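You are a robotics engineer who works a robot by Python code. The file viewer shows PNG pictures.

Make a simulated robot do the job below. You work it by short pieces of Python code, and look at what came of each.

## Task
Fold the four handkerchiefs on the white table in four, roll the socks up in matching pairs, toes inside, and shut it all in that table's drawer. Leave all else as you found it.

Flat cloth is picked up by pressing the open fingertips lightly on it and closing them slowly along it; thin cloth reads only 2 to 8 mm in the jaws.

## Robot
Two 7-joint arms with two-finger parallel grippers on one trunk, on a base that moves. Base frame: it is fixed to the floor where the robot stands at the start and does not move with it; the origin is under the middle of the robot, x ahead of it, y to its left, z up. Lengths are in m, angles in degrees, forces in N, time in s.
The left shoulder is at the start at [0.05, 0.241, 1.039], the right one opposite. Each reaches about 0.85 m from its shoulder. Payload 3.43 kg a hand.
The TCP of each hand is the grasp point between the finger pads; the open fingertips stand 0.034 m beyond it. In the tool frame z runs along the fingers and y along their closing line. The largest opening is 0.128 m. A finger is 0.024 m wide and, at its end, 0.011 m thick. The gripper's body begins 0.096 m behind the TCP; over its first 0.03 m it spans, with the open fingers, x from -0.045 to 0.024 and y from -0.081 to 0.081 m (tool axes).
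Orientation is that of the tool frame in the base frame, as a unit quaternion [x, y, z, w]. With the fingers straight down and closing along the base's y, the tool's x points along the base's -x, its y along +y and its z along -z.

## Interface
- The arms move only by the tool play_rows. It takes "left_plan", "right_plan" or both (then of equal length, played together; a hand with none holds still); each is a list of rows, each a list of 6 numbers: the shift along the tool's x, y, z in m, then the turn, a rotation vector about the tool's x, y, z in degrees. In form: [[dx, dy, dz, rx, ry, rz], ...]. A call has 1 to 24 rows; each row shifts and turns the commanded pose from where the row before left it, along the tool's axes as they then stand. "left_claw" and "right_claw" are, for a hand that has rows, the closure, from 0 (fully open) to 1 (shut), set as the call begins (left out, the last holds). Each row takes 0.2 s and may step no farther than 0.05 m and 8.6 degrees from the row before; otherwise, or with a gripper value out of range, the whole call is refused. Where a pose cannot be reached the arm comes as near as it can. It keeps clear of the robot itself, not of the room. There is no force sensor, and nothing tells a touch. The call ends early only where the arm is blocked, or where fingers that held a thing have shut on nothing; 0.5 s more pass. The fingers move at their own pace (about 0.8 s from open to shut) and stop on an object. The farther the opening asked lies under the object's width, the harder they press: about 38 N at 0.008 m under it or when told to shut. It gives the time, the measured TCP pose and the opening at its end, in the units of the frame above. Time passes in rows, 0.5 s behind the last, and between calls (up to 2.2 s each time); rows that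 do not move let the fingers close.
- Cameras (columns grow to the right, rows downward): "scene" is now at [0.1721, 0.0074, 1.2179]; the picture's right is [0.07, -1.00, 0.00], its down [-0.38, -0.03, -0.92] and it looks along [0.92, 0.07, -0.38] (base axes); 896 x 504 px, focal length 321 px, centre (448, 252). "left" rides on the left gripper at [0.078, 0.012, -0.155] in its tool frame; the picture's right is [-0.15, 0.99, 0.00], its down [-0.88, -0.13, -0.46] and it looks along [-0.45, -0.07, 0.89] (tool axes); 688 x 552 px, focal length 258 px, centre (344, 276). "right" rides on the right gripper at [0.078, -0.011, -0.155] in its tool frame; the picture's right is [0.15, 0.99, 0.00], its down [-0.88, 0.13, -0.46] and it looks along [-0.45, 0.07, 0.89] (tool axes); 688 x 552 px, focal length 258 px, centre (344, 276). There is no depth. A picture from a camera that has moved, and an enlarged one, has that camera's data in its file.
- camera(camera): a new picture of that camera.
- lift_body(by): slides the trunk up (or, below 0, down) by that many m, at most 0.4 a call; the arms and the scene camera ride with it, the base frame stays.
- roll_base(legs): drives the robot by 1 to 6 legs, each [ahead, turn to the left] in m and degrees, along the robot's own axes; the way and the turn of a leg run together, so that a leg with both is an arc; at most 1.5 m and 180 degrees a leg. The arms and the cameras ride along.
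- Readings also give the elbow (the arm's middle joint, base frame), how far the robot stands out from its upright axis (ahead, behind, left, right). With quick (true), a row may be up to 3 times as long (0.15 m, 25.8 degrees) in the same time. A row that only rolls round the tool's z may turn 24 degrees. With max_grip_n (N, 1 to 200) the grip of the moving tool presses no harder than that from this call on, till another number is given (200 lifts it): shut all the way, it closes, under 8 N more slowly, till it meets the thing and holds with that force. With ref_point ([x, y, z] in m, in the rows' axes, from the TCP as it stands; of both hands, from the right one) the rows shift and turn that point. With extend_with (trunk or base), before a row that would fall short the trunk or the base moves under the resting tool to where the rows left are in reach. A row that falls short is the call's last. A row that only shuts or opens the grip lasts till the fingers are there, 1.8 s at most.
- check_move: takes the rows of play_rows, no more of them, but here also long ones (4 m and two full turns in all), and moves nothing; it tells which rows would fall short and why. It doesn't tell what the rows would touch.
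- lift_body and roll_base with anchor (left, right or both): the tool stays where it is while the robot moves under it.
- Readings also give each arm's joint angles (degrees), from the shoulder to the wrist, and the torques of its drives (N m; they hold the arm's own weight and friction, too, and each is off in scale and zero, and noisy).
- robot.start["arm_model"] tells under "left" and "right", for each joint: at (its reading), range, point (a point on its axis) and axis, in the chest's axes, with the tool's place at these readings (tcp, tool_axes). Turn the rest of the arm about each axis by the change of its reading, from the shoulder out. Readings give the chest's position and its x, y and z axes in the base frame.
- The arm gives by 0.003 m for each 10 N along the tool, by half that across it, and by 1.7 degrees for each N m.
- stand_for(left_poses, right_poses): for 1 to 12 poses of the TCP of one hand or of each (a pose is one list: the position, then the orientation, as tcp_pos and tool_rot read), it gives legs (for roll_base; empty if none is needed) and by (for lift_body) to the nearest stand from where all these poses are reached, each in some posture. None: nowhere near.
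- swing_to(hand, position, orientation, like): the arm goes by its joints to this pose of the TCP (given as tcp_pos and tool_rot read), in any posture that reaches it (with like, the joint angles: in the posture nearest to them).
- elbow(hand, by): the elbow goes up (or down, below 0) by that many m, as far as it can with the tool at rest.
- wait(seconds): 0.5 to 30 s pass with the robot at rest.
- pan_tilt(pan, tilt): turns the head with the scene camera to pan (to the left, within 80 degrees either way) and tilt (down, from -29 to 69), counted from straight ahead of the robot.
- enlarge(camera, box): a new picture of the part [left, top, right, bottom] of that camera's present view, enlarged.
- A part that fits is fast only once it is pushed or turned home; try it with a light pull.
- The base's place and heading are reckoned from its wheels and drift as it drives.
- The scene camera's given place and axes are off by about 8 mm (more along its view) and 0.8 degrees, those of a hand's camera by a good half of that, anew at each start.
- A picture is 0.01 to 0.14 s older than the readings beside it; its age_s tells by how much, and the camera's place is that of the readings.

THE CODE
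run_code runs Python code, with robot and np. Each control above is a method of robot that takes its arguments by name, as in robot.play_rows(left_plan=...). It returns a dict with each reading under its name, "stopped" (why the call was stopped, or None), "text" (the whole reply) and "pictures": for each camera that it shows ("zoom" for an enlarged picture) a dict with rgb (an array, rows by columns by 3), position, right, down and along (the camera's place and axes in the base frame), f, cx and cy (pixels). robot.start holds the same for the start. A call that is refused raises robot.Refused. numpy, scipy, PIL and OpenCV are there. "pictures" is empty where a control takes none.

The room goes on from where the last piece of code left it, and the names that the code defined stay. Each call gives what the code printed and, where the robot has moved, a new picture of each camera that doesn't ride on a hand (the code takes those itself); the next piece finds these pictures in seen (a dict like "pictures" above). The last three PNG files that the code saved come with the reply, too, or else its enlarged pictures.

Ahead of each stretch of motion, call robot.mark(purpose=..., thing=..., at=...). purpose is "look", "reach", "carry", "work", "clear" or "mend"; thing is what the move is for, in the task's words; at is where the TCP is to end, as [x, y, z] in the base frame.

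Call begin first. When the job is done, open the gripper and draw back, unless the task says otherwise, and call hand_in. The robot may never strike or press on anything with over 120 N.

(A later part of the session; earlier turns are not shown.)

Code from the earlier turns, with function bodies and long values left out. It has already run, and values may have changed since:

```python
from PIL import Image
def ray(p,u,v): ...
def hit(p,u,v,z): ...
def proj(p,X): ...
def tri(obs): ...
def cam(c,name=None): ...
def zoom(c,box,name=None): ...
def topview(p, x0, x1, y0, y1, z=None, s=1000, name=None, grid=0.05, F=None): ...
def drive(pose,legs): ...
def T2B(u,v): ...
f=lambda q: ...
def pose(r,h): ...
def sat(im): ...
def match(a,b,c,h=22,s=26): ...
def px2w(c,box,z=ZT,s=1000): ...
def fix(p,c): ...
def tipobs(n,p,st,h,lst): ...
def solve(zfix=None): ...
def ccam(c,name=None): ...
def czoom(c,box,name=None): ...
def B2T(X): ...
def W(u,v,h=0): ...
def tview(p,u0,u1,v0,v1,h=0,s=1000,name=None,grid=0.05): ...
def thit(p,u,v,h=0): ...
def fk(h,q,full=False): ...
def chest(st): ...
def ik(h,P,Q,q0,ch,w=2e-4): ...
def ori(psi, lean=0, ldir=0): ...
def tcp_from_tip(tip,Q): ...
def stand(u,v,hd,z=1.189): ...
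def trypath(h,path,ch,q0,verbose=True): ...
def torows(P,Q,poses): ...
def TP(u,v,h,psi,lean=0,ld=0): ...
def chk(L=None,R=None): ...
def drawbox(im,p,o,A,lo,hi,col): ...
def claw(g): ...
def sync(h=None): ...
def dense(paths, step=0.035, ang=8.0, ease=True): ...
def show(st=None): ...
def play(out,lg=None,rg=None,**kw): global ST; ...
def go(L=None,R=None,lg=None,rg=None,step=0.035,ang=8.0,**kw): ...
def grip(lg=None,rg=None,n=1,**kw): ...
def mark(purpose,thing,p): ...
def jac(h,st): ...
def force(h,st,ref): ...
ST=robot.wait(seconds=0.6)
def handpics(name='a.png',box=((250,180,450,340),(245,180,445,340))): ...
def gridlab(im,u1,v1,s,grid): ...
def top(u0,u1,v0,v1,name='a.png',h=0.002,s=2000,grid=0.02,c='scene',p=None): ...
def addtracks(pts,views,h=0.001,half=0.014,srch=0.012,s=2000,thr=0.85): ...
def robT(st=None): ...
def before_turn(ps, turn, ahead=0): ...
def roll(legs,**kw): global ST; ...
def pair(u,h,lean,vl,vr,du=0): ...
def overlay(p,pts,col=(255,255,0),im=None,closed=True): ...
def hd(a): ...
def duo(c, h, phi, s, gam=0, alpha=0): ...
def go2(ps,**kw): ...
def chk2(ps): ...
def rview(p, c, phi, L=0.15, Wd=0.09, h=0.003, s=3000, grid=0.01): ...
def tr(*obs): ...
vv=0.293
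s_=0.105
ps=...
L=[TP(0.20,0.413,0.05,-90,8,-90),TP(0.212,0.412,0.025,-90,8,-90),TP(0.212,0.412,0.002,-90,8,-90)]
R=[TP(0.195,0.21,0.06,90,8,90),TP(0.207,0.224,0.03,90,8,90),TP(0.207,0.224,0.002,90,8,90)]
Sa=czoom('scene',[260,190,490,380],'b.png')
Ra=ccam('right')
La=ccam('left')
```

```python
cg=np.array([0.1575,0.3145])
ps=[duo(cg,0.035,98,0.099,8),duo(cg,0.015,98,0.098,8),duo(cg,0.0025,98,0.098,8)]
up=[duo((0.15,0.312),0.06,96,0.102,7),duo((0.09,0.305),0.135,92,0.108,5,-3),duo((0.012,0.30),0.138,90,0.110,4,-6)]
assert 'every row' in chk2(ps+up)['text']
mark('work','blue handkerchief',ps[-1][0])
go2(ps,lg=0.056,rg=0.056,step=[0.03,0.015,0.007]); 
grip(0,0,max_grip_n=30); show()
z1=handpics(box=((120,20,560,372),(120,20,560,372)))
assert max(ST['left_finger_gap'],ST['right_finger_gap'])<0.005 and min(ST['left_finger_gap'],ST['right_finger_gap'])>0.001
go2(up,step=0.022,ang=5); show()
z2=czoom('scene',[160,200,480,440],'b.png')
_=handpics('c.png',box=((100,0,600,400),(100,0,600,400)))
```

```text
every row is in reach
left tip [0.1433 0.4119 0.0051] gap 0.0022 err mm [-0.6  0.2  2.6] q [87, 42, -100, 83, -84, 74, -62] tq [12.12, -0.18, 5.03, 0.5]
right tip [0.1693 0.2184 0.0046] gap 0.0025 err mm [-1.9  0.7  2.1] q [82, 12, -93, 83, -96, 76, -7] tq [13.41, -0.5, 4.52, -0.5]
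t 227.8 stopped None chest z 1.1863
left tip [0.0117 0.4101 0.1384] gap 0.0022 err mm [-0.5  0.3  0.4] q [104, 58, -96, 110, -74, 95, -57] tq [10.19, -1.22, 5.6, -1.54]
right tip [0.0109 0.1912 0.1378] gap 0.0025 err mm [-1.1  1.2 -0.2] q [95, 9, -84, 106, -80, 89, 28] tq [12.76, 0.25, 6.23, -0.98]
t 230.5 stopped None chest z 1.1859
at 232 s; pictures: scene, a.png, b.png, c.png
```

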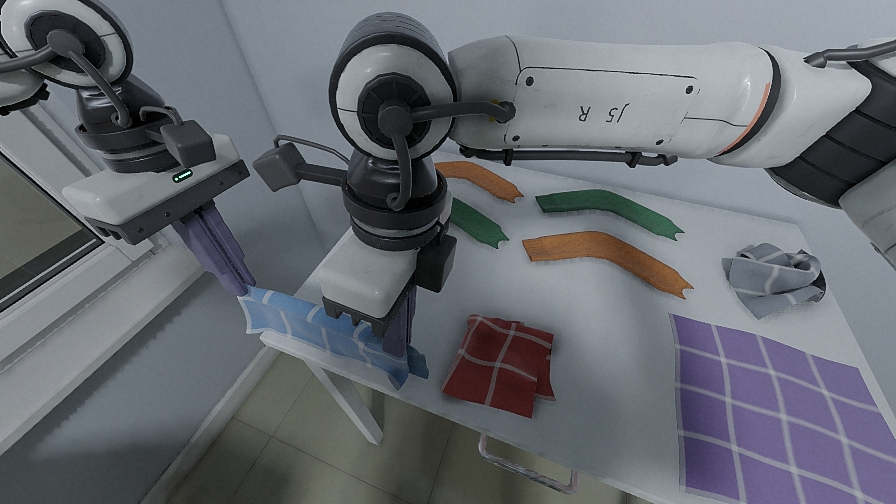

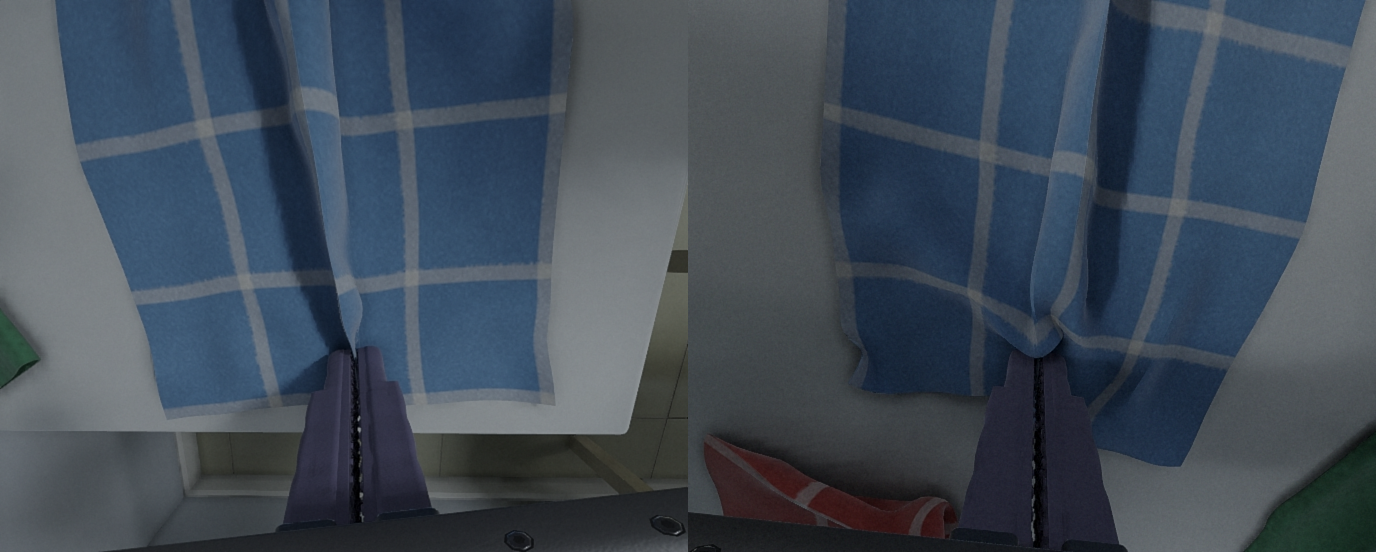

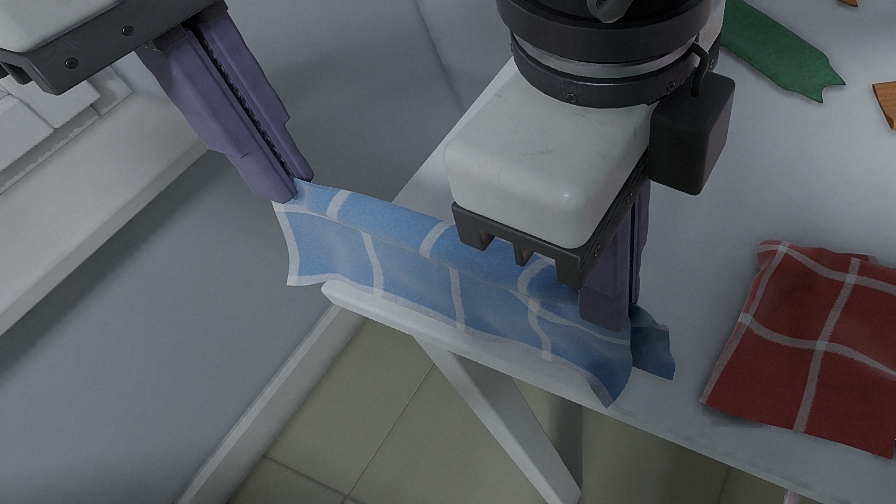

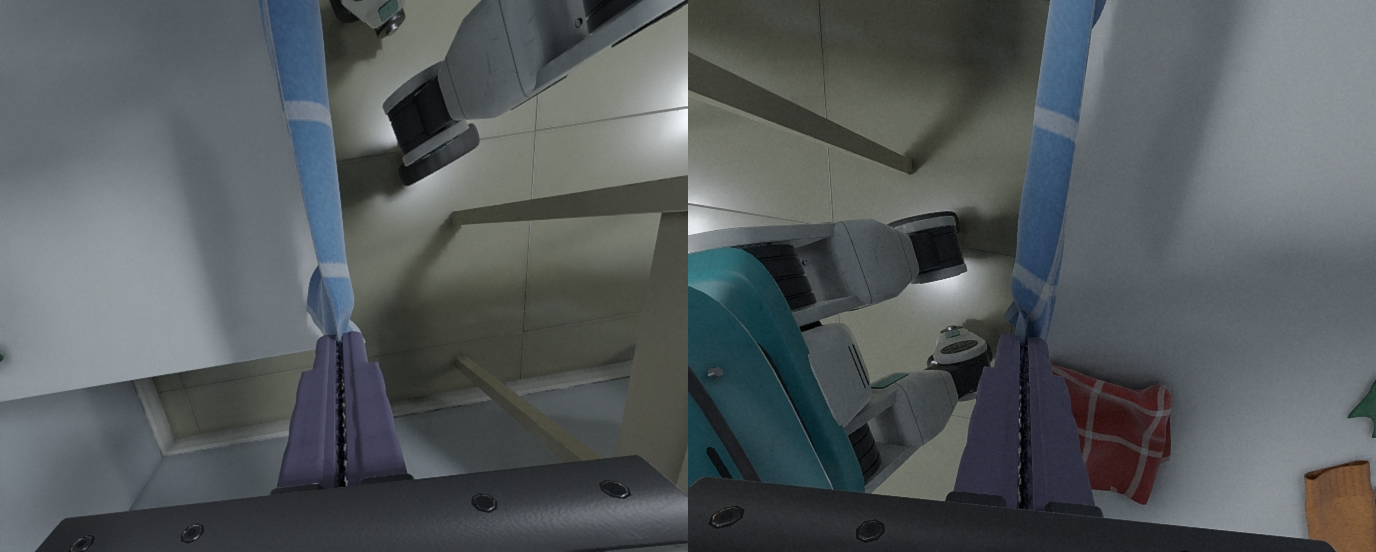

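```python
vv=0.298;s_=0.109
ps=[duo((0.012,vv),0.124,90,s_,4,-6),duo((0.042,vv),0.10,90,s_,4,-9),duo((0.075,vv),0.074,90,s_,4,-12),duo((0.11,vv),0.044,90,s_,4,-15),duo((0.138,vv),0.02,90,s_,4,-18)]
assert 'every row' in chk2(ps)['text']
mark('work','blue handkerchief',ps[-1][0])
go2(ps,step=[0.008,0.014,0.016,0.016,0.014],ang=5); show()
mark('clear','blue handkerchief',TP(0.10,0.32,0.09,-20))
go2([duo((0.141,vv),0.022,90,s_,4,-18)],lg=0.026,rg=0.026,max_grip_n=200)
p=duo((0.16,vv),0.06,90,s_,4,-12)
go([p[0],TP(0.11,0.35,0.09,-45)],[p[1],TP(0.13,0.03,0.11,95)],step=[0.015,0.035]); show()
Sa=czoom('scene',[270,240,490,380],'b.png');La=ccam('left')
Image.fromarray(np.vstack([top(-0.01,0.2,0.13,0.46,None,h=0.003,s=2500,p=p) for p in(Sa,La)])).save('a.png')
```

```text
every row is in reach
left tip [0.1379 0.4072 0.0205] gap 0.0022 err mm [-0.2  0.4  0.5] q [88, 24, -102, 58, -76, 95, -76] tq [16.33, 1.04, 3.73, -0.7]
right tip [0.1366 0.1899 0.0187] gap 0.0025 err mm [-1.3  0.8 -1.4] q [80, 13, -89, 75, -80, 85, -9] tq [16.49, -0.38, 5.37, 0.34]
t 236.0 stopped None chest z 1.1863
left tip [0.1095 0.3507 0.0907] gap 0.026 err mm [-0.7  0.8  0.7] q [102, 39, -103, 100, -82, 83, -5] tq [12.42, -0.86, 6.29, -0.84]
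right tip [0.1285 0.0303 0.1094] gap 0.0266 err mm [-1.4  0.2 -0.6] q [94, 41, -88, 120, -85, 92, 4] tq [11.95, -0.96, 5.63, -1.04]
t 239.2 stopped None chest z 1.1853
at 239 s; pictures: scene, b.png, a.png
```

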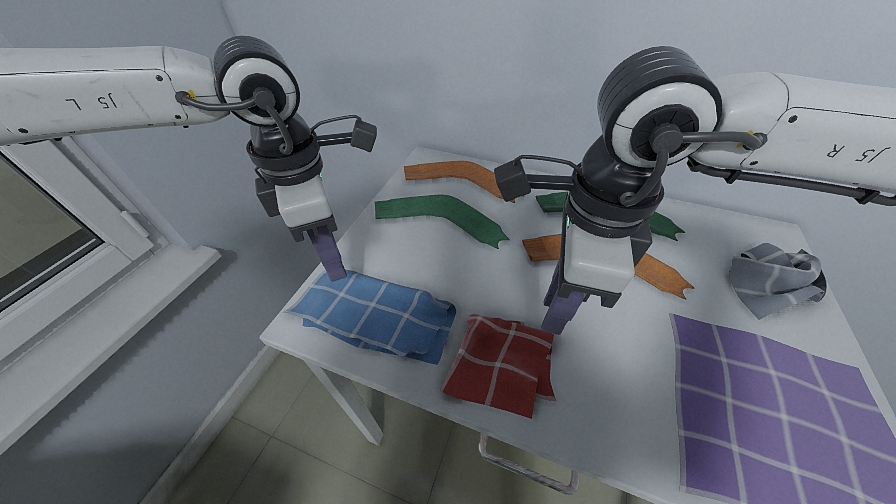

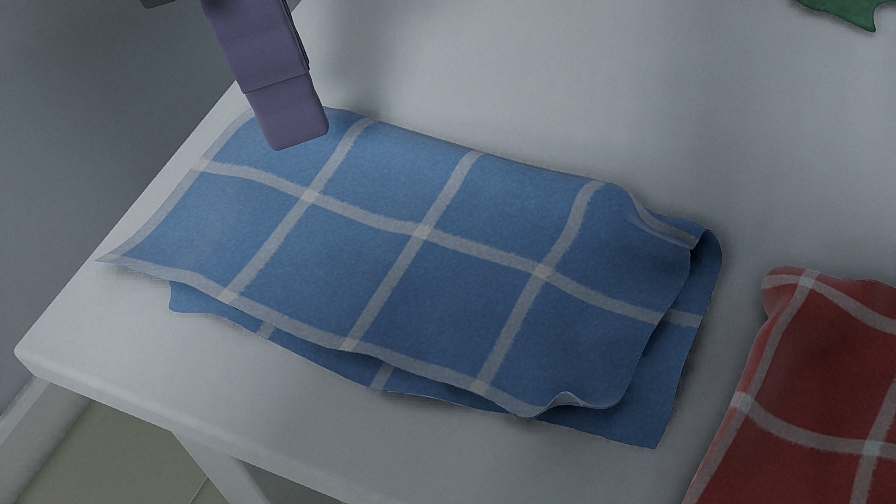

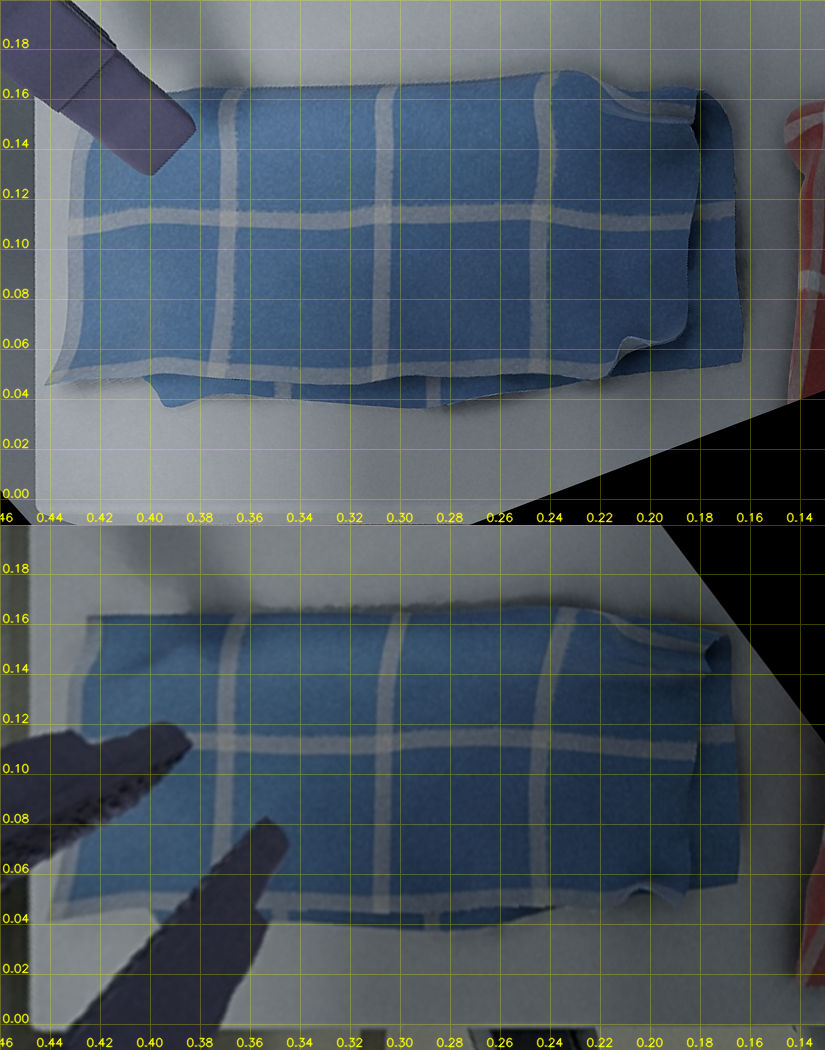

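```python
L=[TP(0.093,0.30,0.05,-10),TP(0.09,0.290,0.02,0),TP(0.09,0.290,0.0005,0)]
mark('work','blue handkerchief',L[-1])
go(L,lg=0.119,step=[0.03,0.015,0.007]); show()
grip(lg=0,max_grip_n=30); show()
if ST['left_finger_gap']>0.02: ST=robot.wait(seconds=1.5); show()
Sa=czoom('scene',[270,240,490,380],'b.png');La=czoom('left',[130,100,560,444],'c.png')
_=top(-0.01,0.2,0.13,0.46,'a.png',h=0.003,s=2500,p=Sa)
```

```text
left tip [0.0897 0.291  0.0038] gap 0.119 err mm [-0.4  0.9  3.3] q [94, 32, -109, 105, -91, 73, 53] tq [9.99, -1.15, 4.06, -0.2]
right tip [0.128  0.0303 0.1093] gap 0.0266 err mm [-1.9  0.2 -0.7] q [95, 41, -89, 119, -85, 92, 4] tq [12.41, 0.43, 5.79, -0.83]
t 241.6 stopped None chest z 1.1863
left tip [0.0907 0.2901 0.0042] gap 0.0039 err mm [0.5 0.1 3.7] q [94, 32, -109, 105, -91, 73, 53] tq [10.47, -0.02, 3.93, -0.26]
right tip [0.1281 0.0302 0.1094] gap 0.0266 err mm [-1.8  0.1 -0.6] q [95, 41, -89, 119, -85, 92, 4] tq [12.66, -0.69, 5.54, -1.09]
t 245.5 stopped None chest z 1.1861
at 246 s; pictures: scene, b.png, c.png, a.png
```

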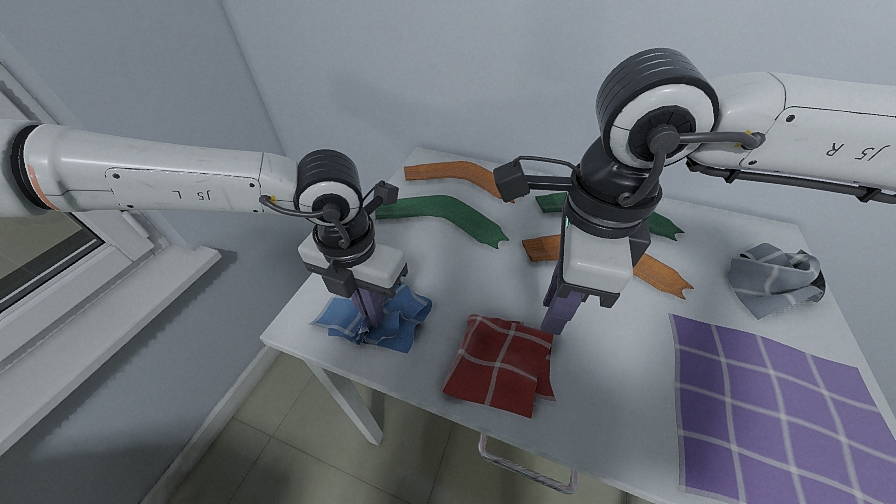

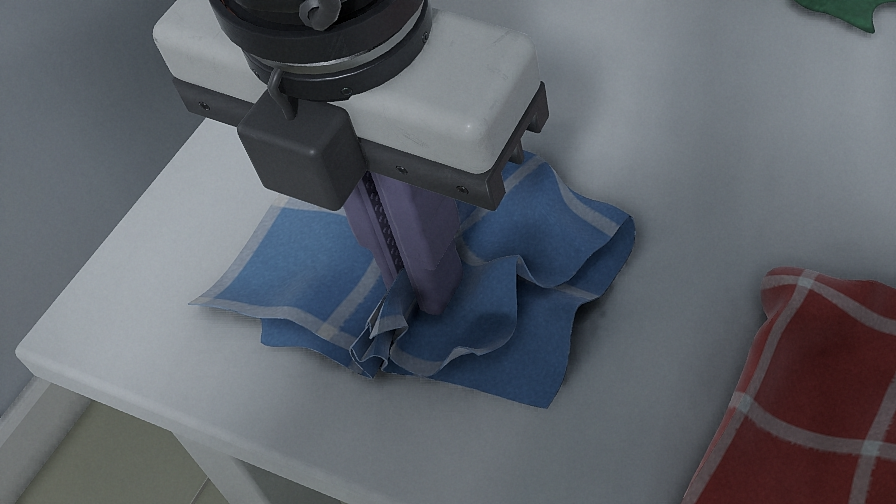

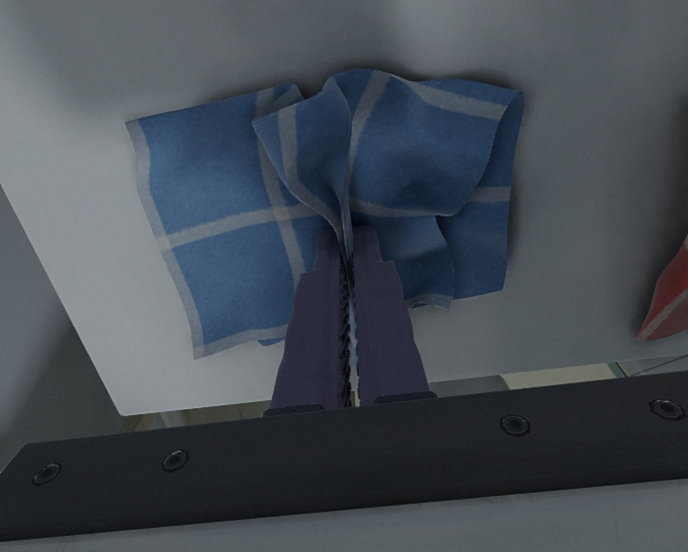

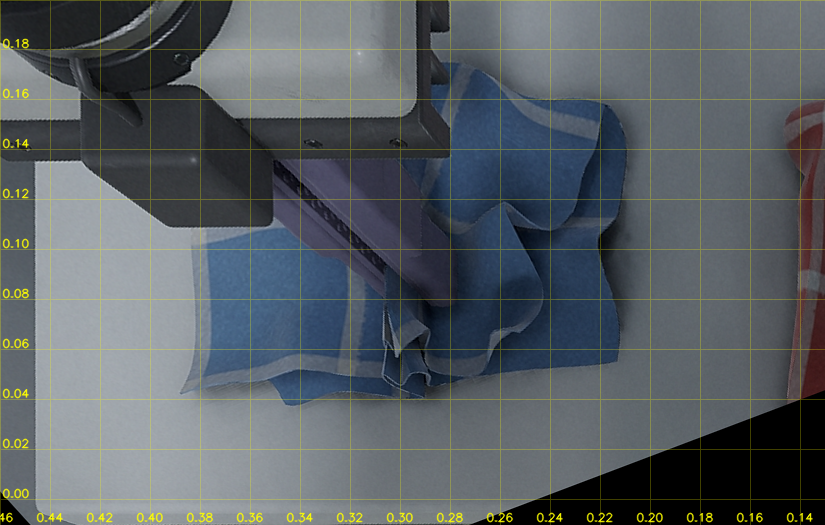

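```python
a=czoom('scene',[335,295,405,350],'a.png');b=czoom('left',[270,130,410,260],'b.png')
Ra=ccam('right','c.png')
```

```text
at 246 s; pictures: a.png, b.png, c.png
```

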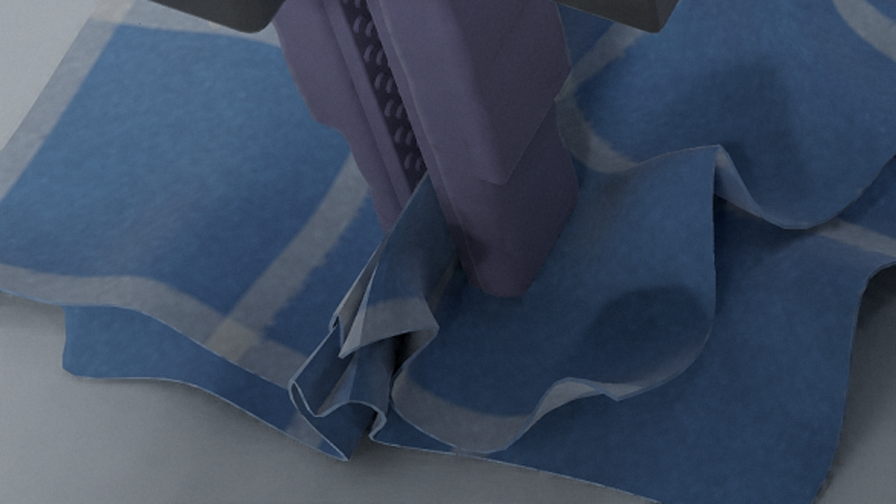

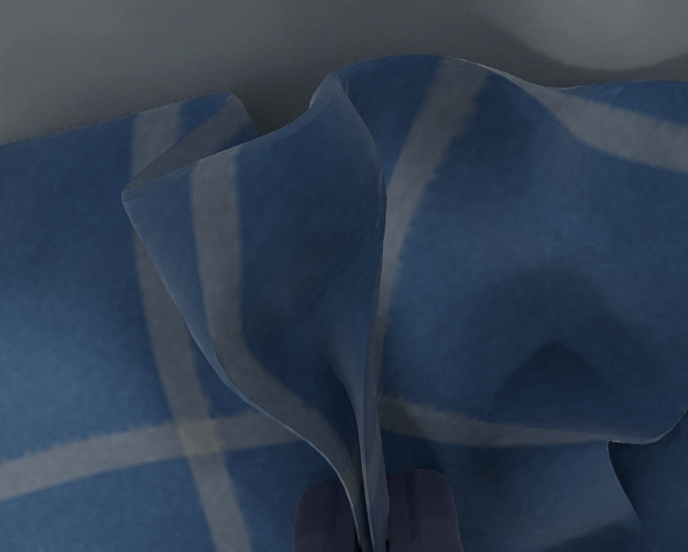

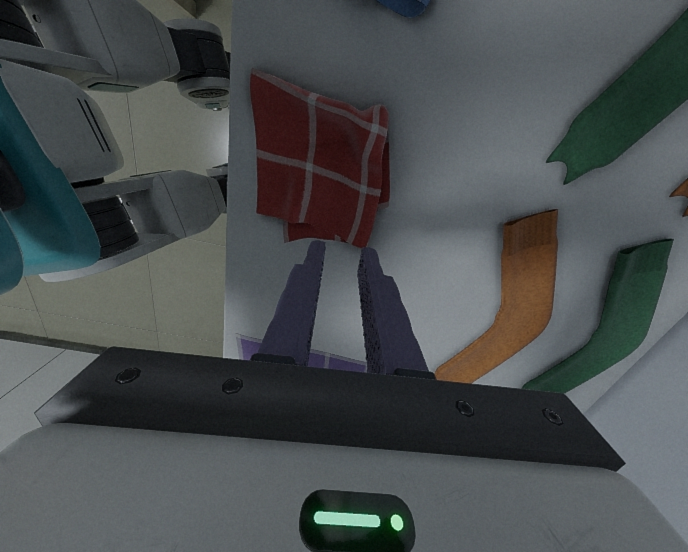

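```python
mark('mend','blue handkerchief',TP(0.10,0.205,0.035,0))
play({'left':[TP(0.09,0.290,0.0012,0)]*4},lg=0.128,max_grip_n=200); show()
go([TP(0.09,0.288,0.035,0),TP(0.098,0.215,0.045,0)],[TP(0.125,-0.02,0.11,95),TP(0.12,-0.10,0.11,100)],step=[0.018,0.03]); show()
Sa=czoom('scene',[270,240,490,380],'b.png');La=ccam('left')
Image.fromarray(np.vstack([top(-0.01,0.2,0.13,0.46,None,h=0.003,s=2500,p=p) for p in(Sa,La)])).save('a.png')
```

```text
left tip [0.0905 0.2907 0.0039] gap 0.1274 err mm [0.3 0.7 2.7] q [94, 32, -109, 105, -91, 73, 53] tq [10.76, -0.17, 3.88, -0.04]
right tip [0.1282 0.0302 0.1093] gap 0.0266 err mm [-1.7  0.1 -0.7] q [95, 41, -89, 119, -85, 92, 4] tq [12.11, -0.36, 5.83, -0.74]
t 247.7 stopped None chest z 1.1861
left tip [0.0977 0.2153 0.0457] gap 0.1277 err mm [-0.4  0.2  0.7] q [97, 21, -104, 104, -86, 78, 62] tq [12.44, 0.32, 5.99, -0.58]
right tip [ 0.1179 -0.099   0.1094] gap 0.0266 err mm [-2.2  0.7 -0.6] q [94, 69, -87, 135, -84, 93, -14] tq [8.6, -0.72, 4.8, -1.52]
t 249.4 stopped None chest z 1.1861
at 249 s; pictures: scene, b.png, a.png
```

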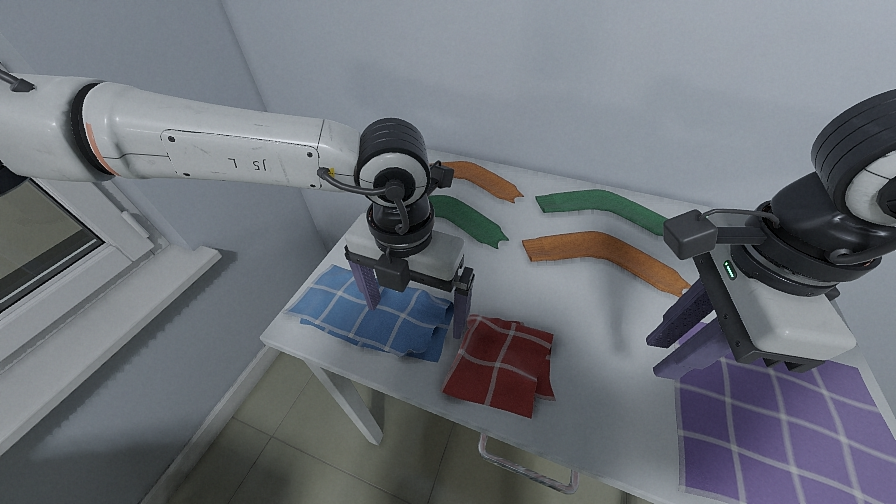

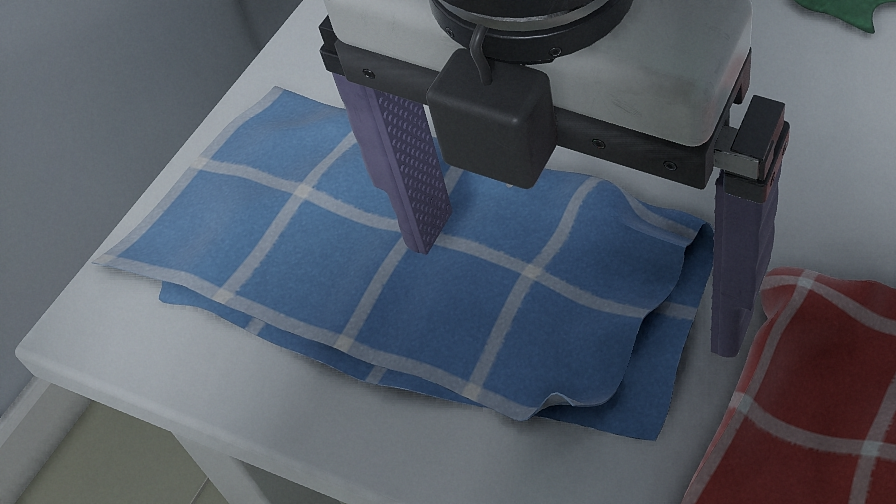

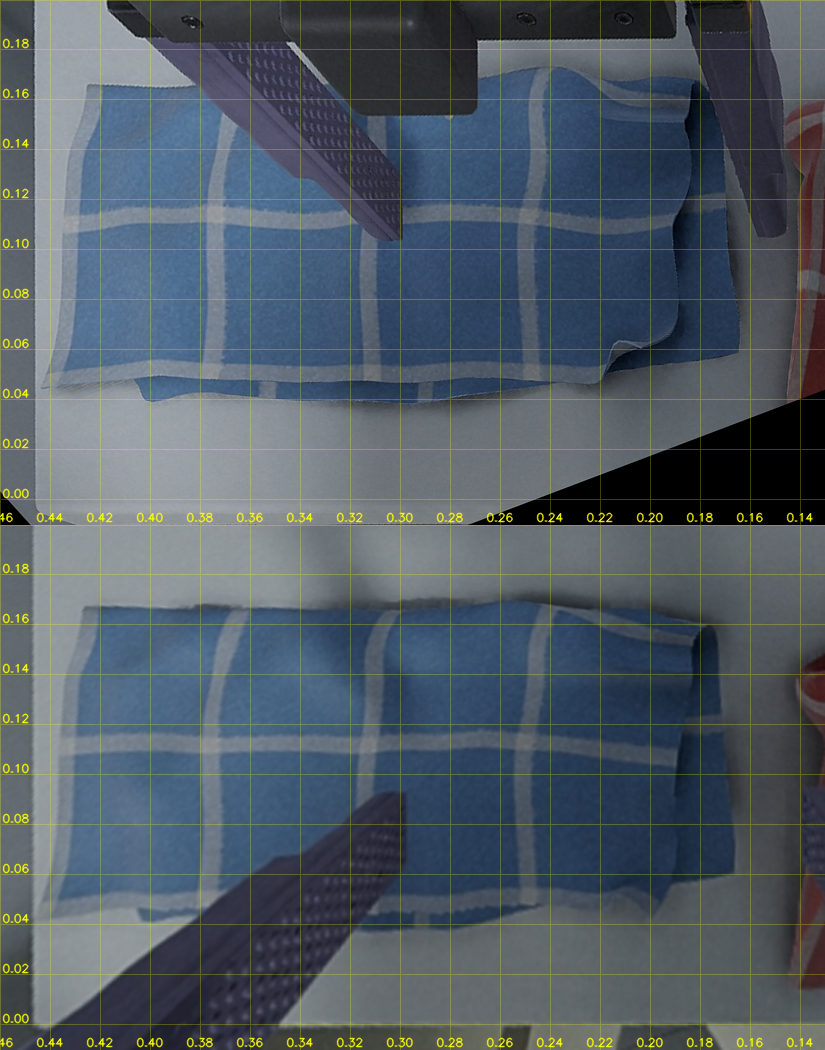

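```python
print(ST.keys())
p=ccam('scene','s.png')
```

```text
dict_keys(['stopped', 'text', 'time_s', 'left_tcp_pos', 'left_tool_rot', 'left_finger_gap', 'left_joint angles', 'left_joint torques', 'left_elbow', 'right_tcp_pos', 'right_tool_rot', 'right_finger_gap', 'right_joint angles', 'right_joint torques', 'right_elbow', "left joints allow a turn about the tool's z of", "right joints allow a turn about the tool's z of", 'trunk travel left (down, up)', 'robot x, y, heading', 'stands out', 'chest position', 'chest axes', 'head pan, tilt', 'pictures'])
at 249 s; pictures: s.png
```

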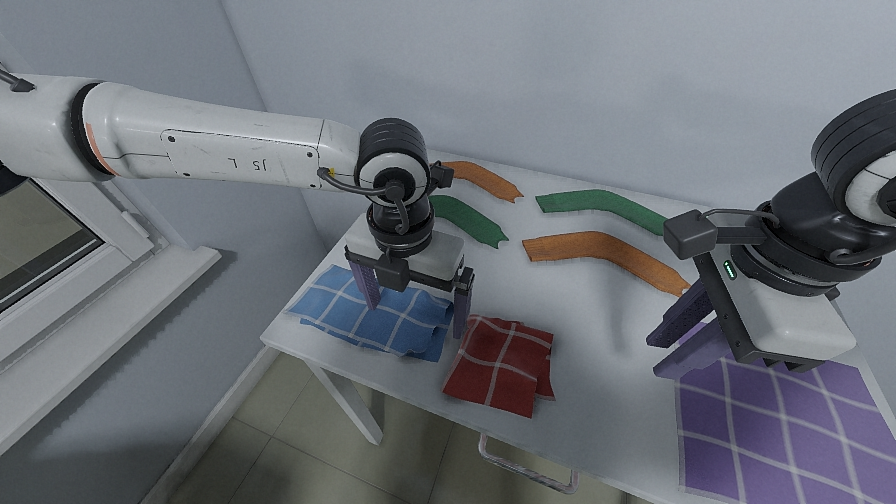

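```python
top(-0.02,0.24,-0.04,0.46,'a.png')
pl=ccam('left','b.png')
```

```text
at 249 s; pictures: a.png, b.png
```

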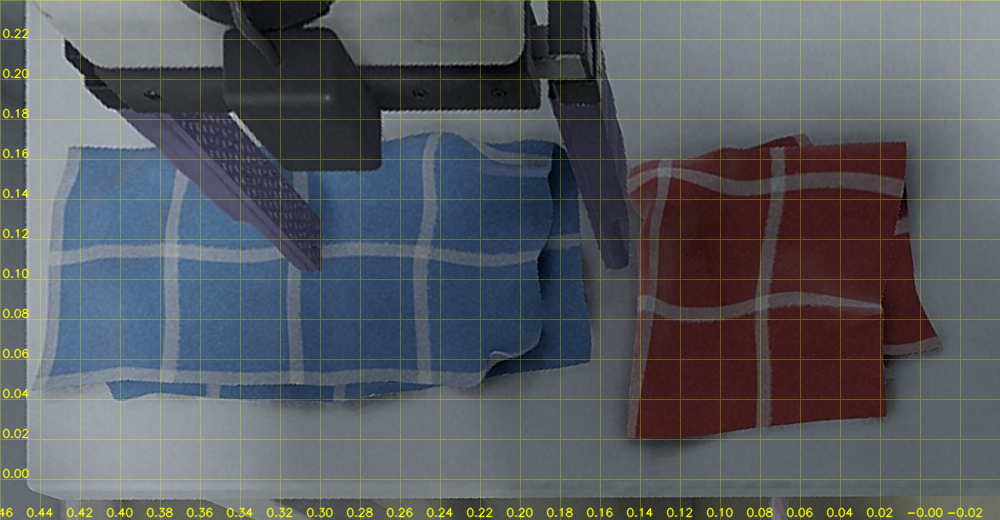

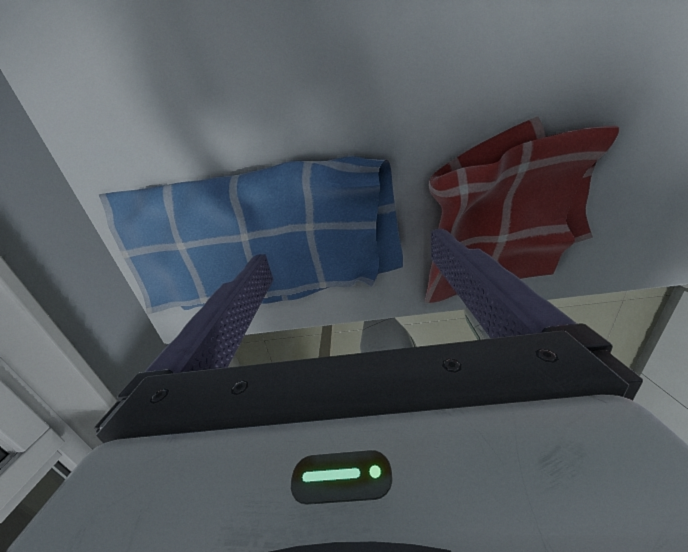

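```python
z=czoom('left',[250,130,450,310],'b.png')
top(0.02,0.19,0.12,0.32,'a.png',s=4500,grid=0.01,p=z)
```

```text
at 249 s; pictures: b.png, a.png
```

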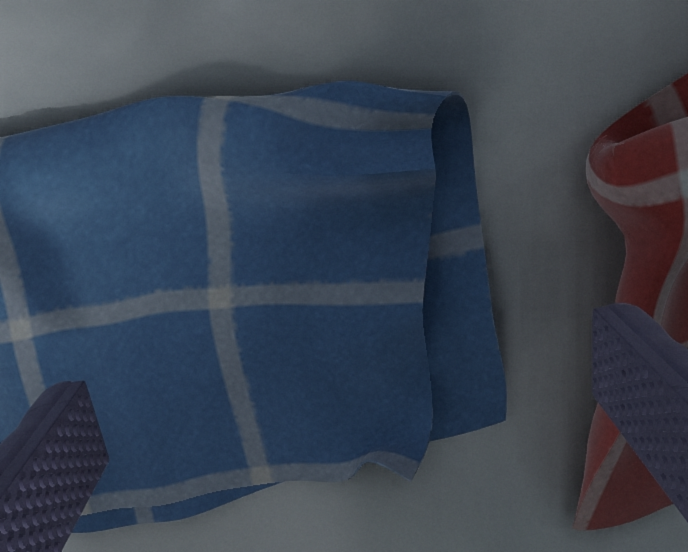

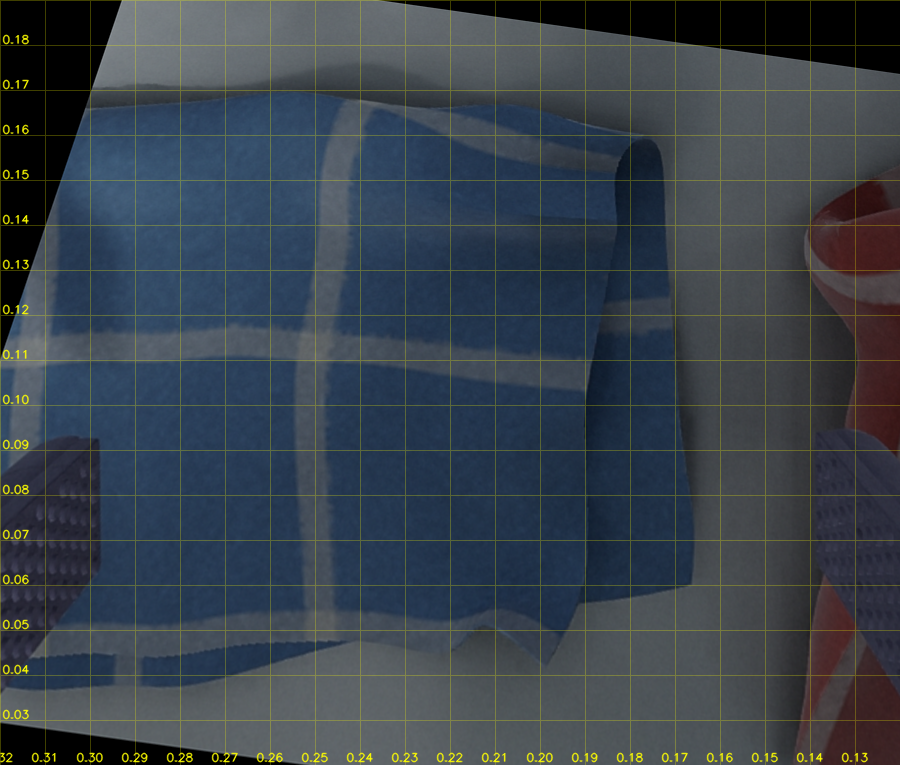

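```python
p1=TP(0.105,0.2035,0.02,0); p2=TP(0.105,0.2035,0.0007,0); p3=TP(0.105,0.2315,0.0007,0)
mark('reach','blue handkerchief',p2)
go(L=[p1,p2],lg=0.060,step=[0.008,0.01]); show()
z=czoom('left',[250,170,450,330],'a.png')
```

```text
left tip [0.1048 0.204  0.0037] gap 0.0596 err mm [-0.2  0.4  3. ] q [92, 18, -106, 100, -90, 74, 62] tq [10.65, -0.98, 4.29, -0.73]
right tip [ 0.1177 -0.0991  0.1095] gap 0.0266 err mm [-2.4  0.7 -0.5] q [94, 68, -87, 135, -84, 94, -14] tq [8.2, -0.76, 4.69, -0.82]
t 250.8 stopped None chest z 1.1862
at 251 s; pictures: scene, a.png
```

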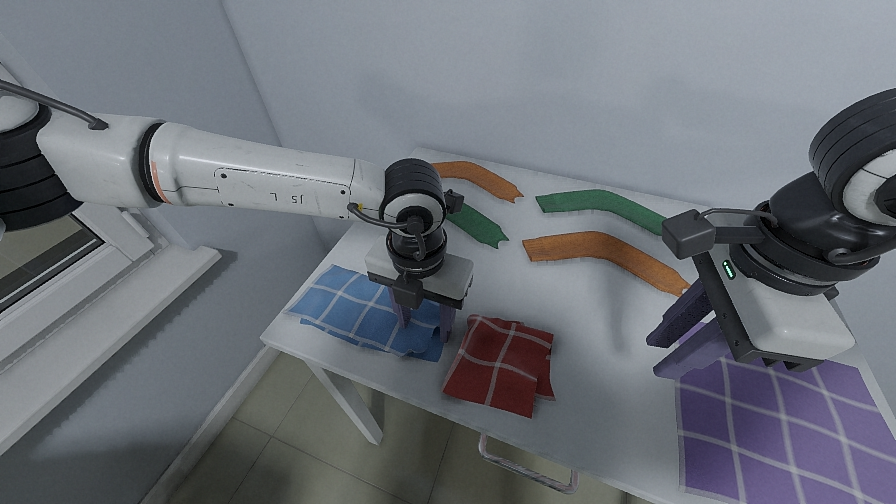

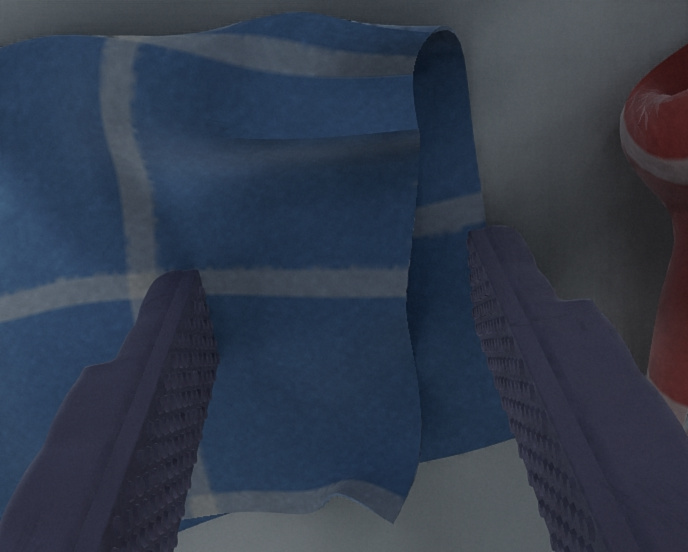

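```python
mark('reach','blue handkerchief',p3)
go(L=[p3],lg=0.0,step=0.0075,max_grip_n=25); show()
z=czoom('left',[250,170,450,330],'a.png')
```

```text
left tip [0.1058 0.2328 0.0037] gap 0.0294 err mm [0.6 1.3 3. ] q [94, 22, -108, 101, -90, 73, 58] tq [11.55, -0.75, 3.94, 0.52]
right tip [ 0.1179 -0.0992  0.1094] gap 0.0266 err mm [-2.2  0.6 -0.6] q [94, 68, -87, 135, -84, 94, -14] tq [9.17, -1.45, 4.64, -0.59]
t 252.2 stopped None chest z 1.185
at 252 s; pictures: scene, a.png
```

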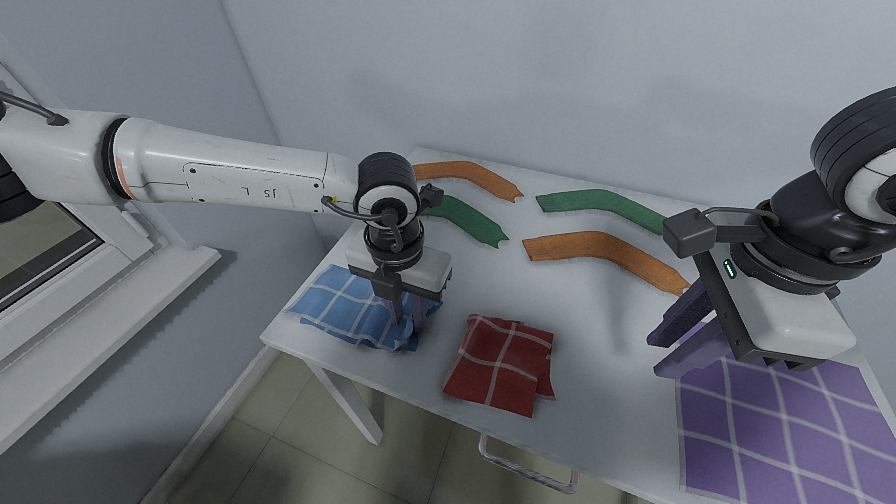

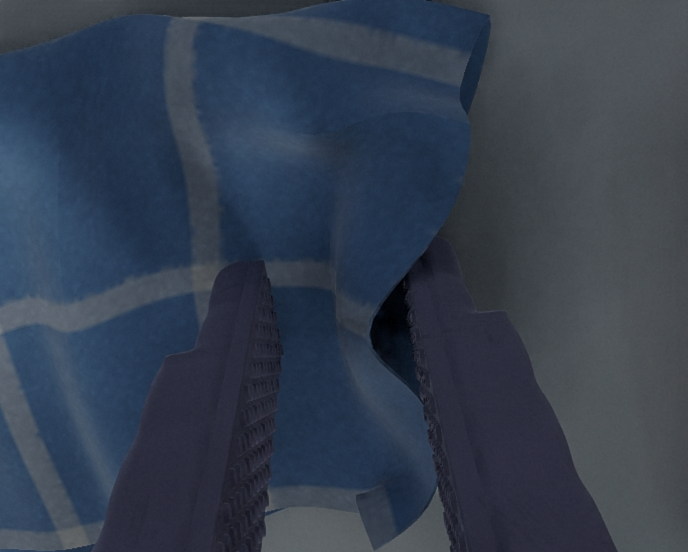

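```python
grip(lg=0.0,n=1); show()
z=czoom('left',[250,170,450,330],'a.png')
top(-0.02,0.24,0.1,0.46,'b.png',s=2600)
```

```text
left tip [0.1056 0.2321 0.0038] gap 0.0076 err mm [0.3 0.6 3.1] q [94, 22, -108, 101, -90, 73, 59] tq [11.22, -0.45, 3.88, -0.07]
right tip [ 0.1177 -0.0993  0.1093] gap 0.0266 err mm [-2.3  0.5 -0.7] q [94, 68, -87, 135, -84, 94, -14] tq [8.87, -1.33, 4.72, -1.23]
t 253.1 stopped None chest z 1.185
at 254 s; pictures: scene, a.png, b.png
```

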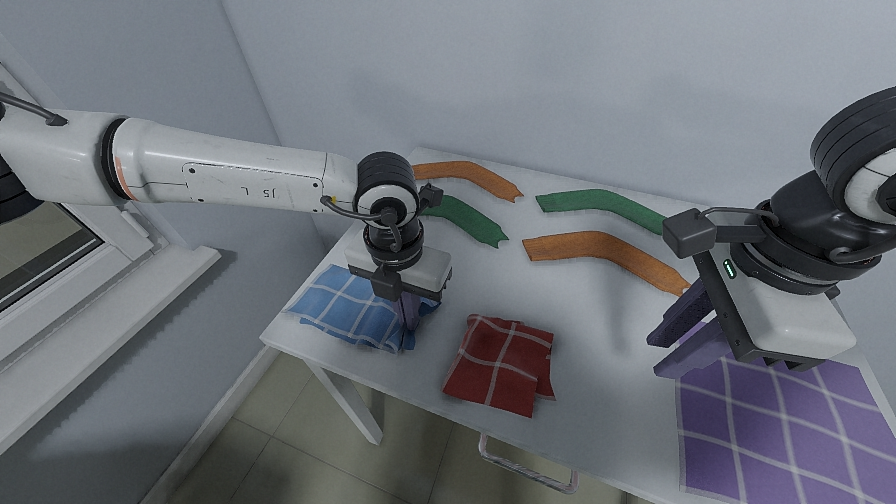

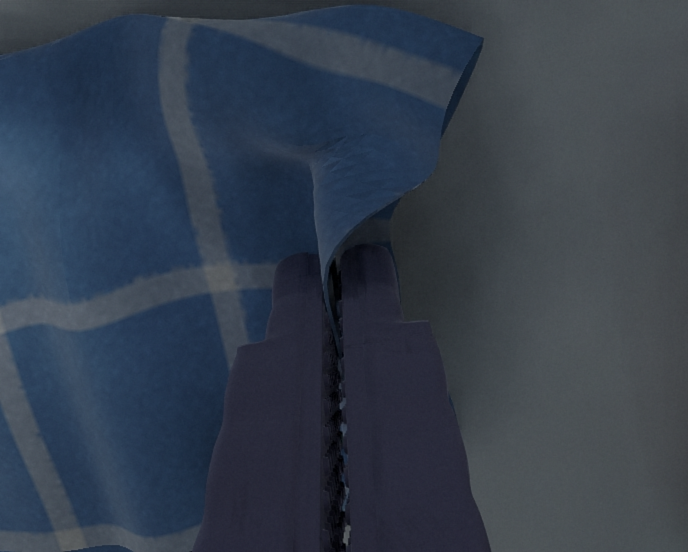

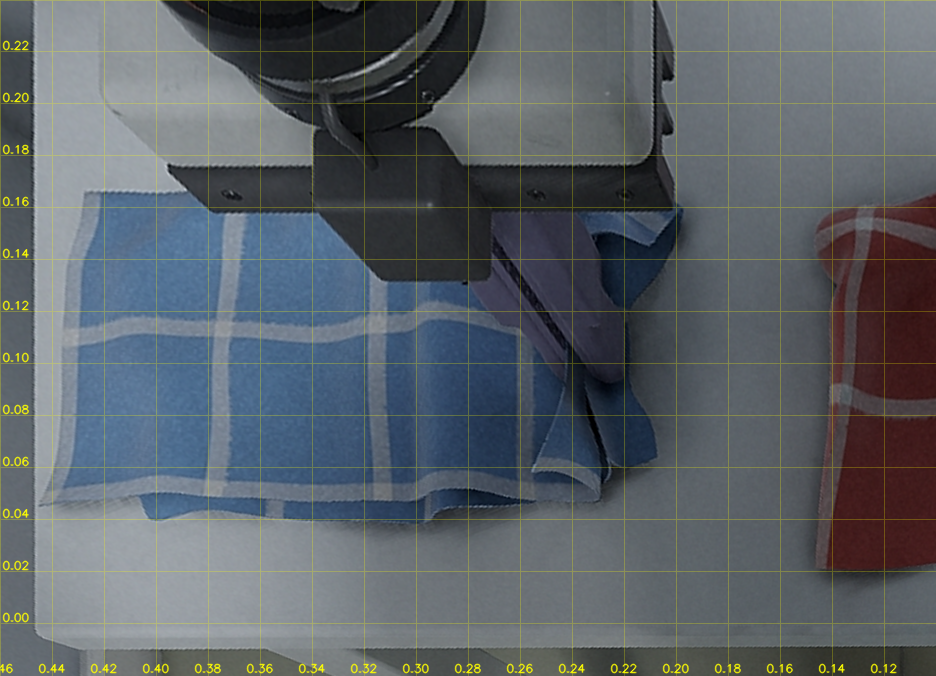

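```python
r=robot.camera(camera='left'); print({k:v for k,v in r.items() if 'gap' in k or k=='time_s'}); print(r['text'][:600])
z=czoom('scene',[360,280,460,360],'a.png')
```

```text
{}
taken
at 254 s; pictures: a.png
```

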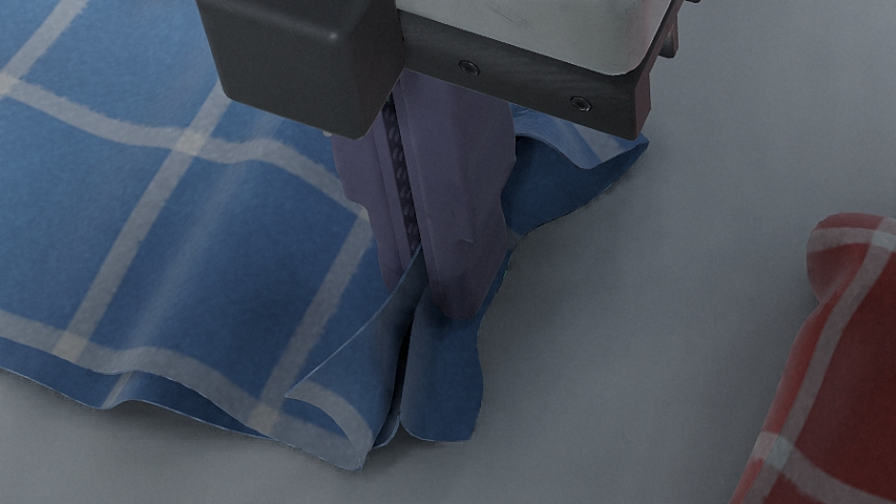

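```python
path=[TP(0.105,0.240,0.035,0,3,-90),TP(0.105,0.275,0.078,0,12,-90),TP(0.105,0.32,0.080,0,22,-90)]
end=[TP(0.105,0.36,0.052,0,30,-90),TP(0.105,0.385,0.022,0,35,-90)]
r=chk(L=path+end)
if 'every row' in r['text']:
    mark('work','blue handkerchief',end[-1])
    go(L=path,step=0.02); show()
    z=czoom('scene',[270,230,450,380],'a.png')
    z=czoom('left',[180,130,520,400],'b.png')
```

```text
every row is in reach
left tip [0.1045 0.3214 0.0807] gap 0.0025 err mm [-0.8  1.4  0.7] q [92, 47, -96, 97, -70, 75, 26] tq [12.7, -0.89, 5.92, 0.25]
right tip [ 0.1179 -0.0991  0.1093] gap 0.0266 err mm [-2.2  0.7 -0.7] q [94, 68, -87, 135, -84, 94, -14] tq [8.56, -1.49, 4.71, -0.94]
t 255.8 stopped None chest z 1.185
at 256 s; pictures: scene, a.png, b.png
```

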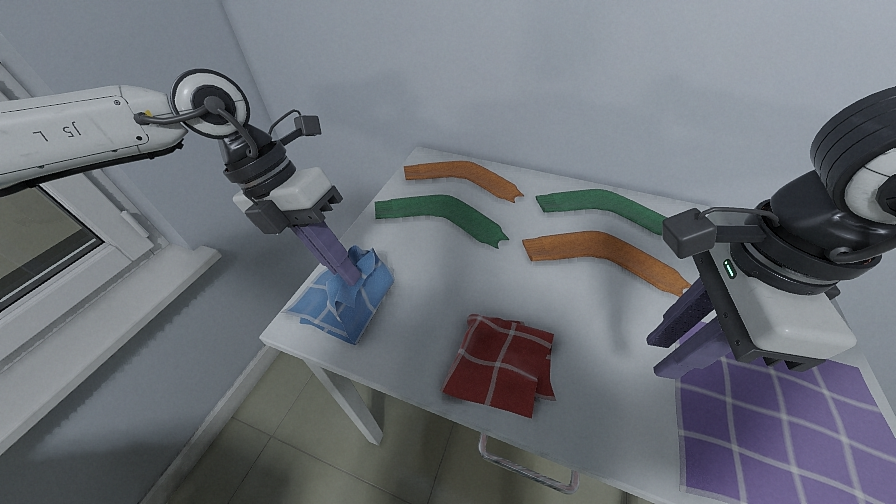

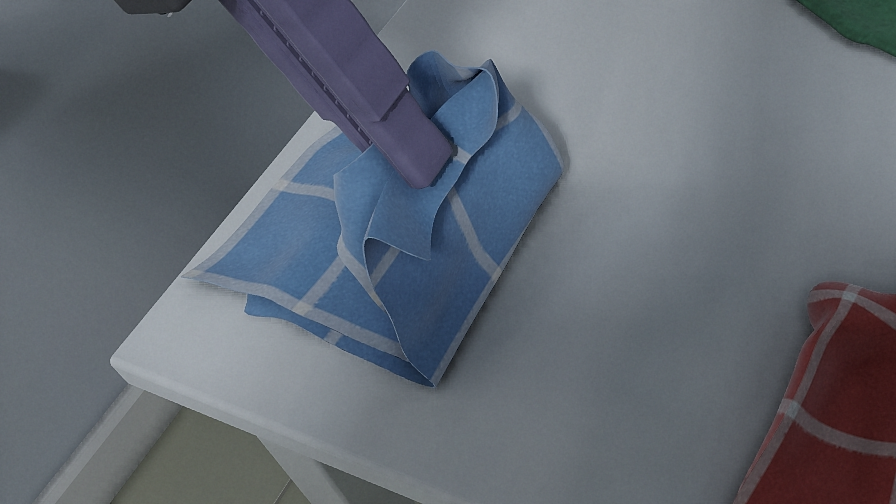

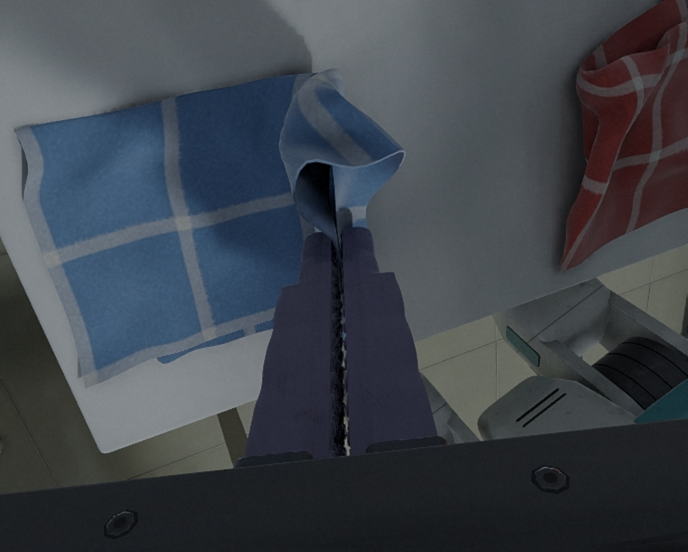

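```python
end=[TP(0.105,0.358,0.052,0,30,-90),TP(0.105,0.382,0.020,0,35,-90)]
go(L=end,step=0.02); show()
z=czoom('scene',[260,230,440,380],'a.png')
z=czoom('left',[180,130,520,400],'b.png')
top(-0.02,0.24,0.2,0.48,'c.png',s=2600,h=0.01)
```

```text
left tip [0.1044 0.3833 0.0209] gap 0.0025 err mm [-0.7  1.1  0.9] q [80, 51, -94, 78, -58, 75, -1] tq [13.18, 1.06, 5.79, 0.84]
right tip [ 0.1179 -0.0992  0.1092] gap 0.0266 err mm [-2.2  0.6 -0.8] q [94, 69, -87, 135, -84, 94, -14] tq [9.31, -0.96, 5.24, -1.12]
t 257.6 stopped None chest z 1.187
at 258 s; pictures: scene, a.png, b.png, c.png
```

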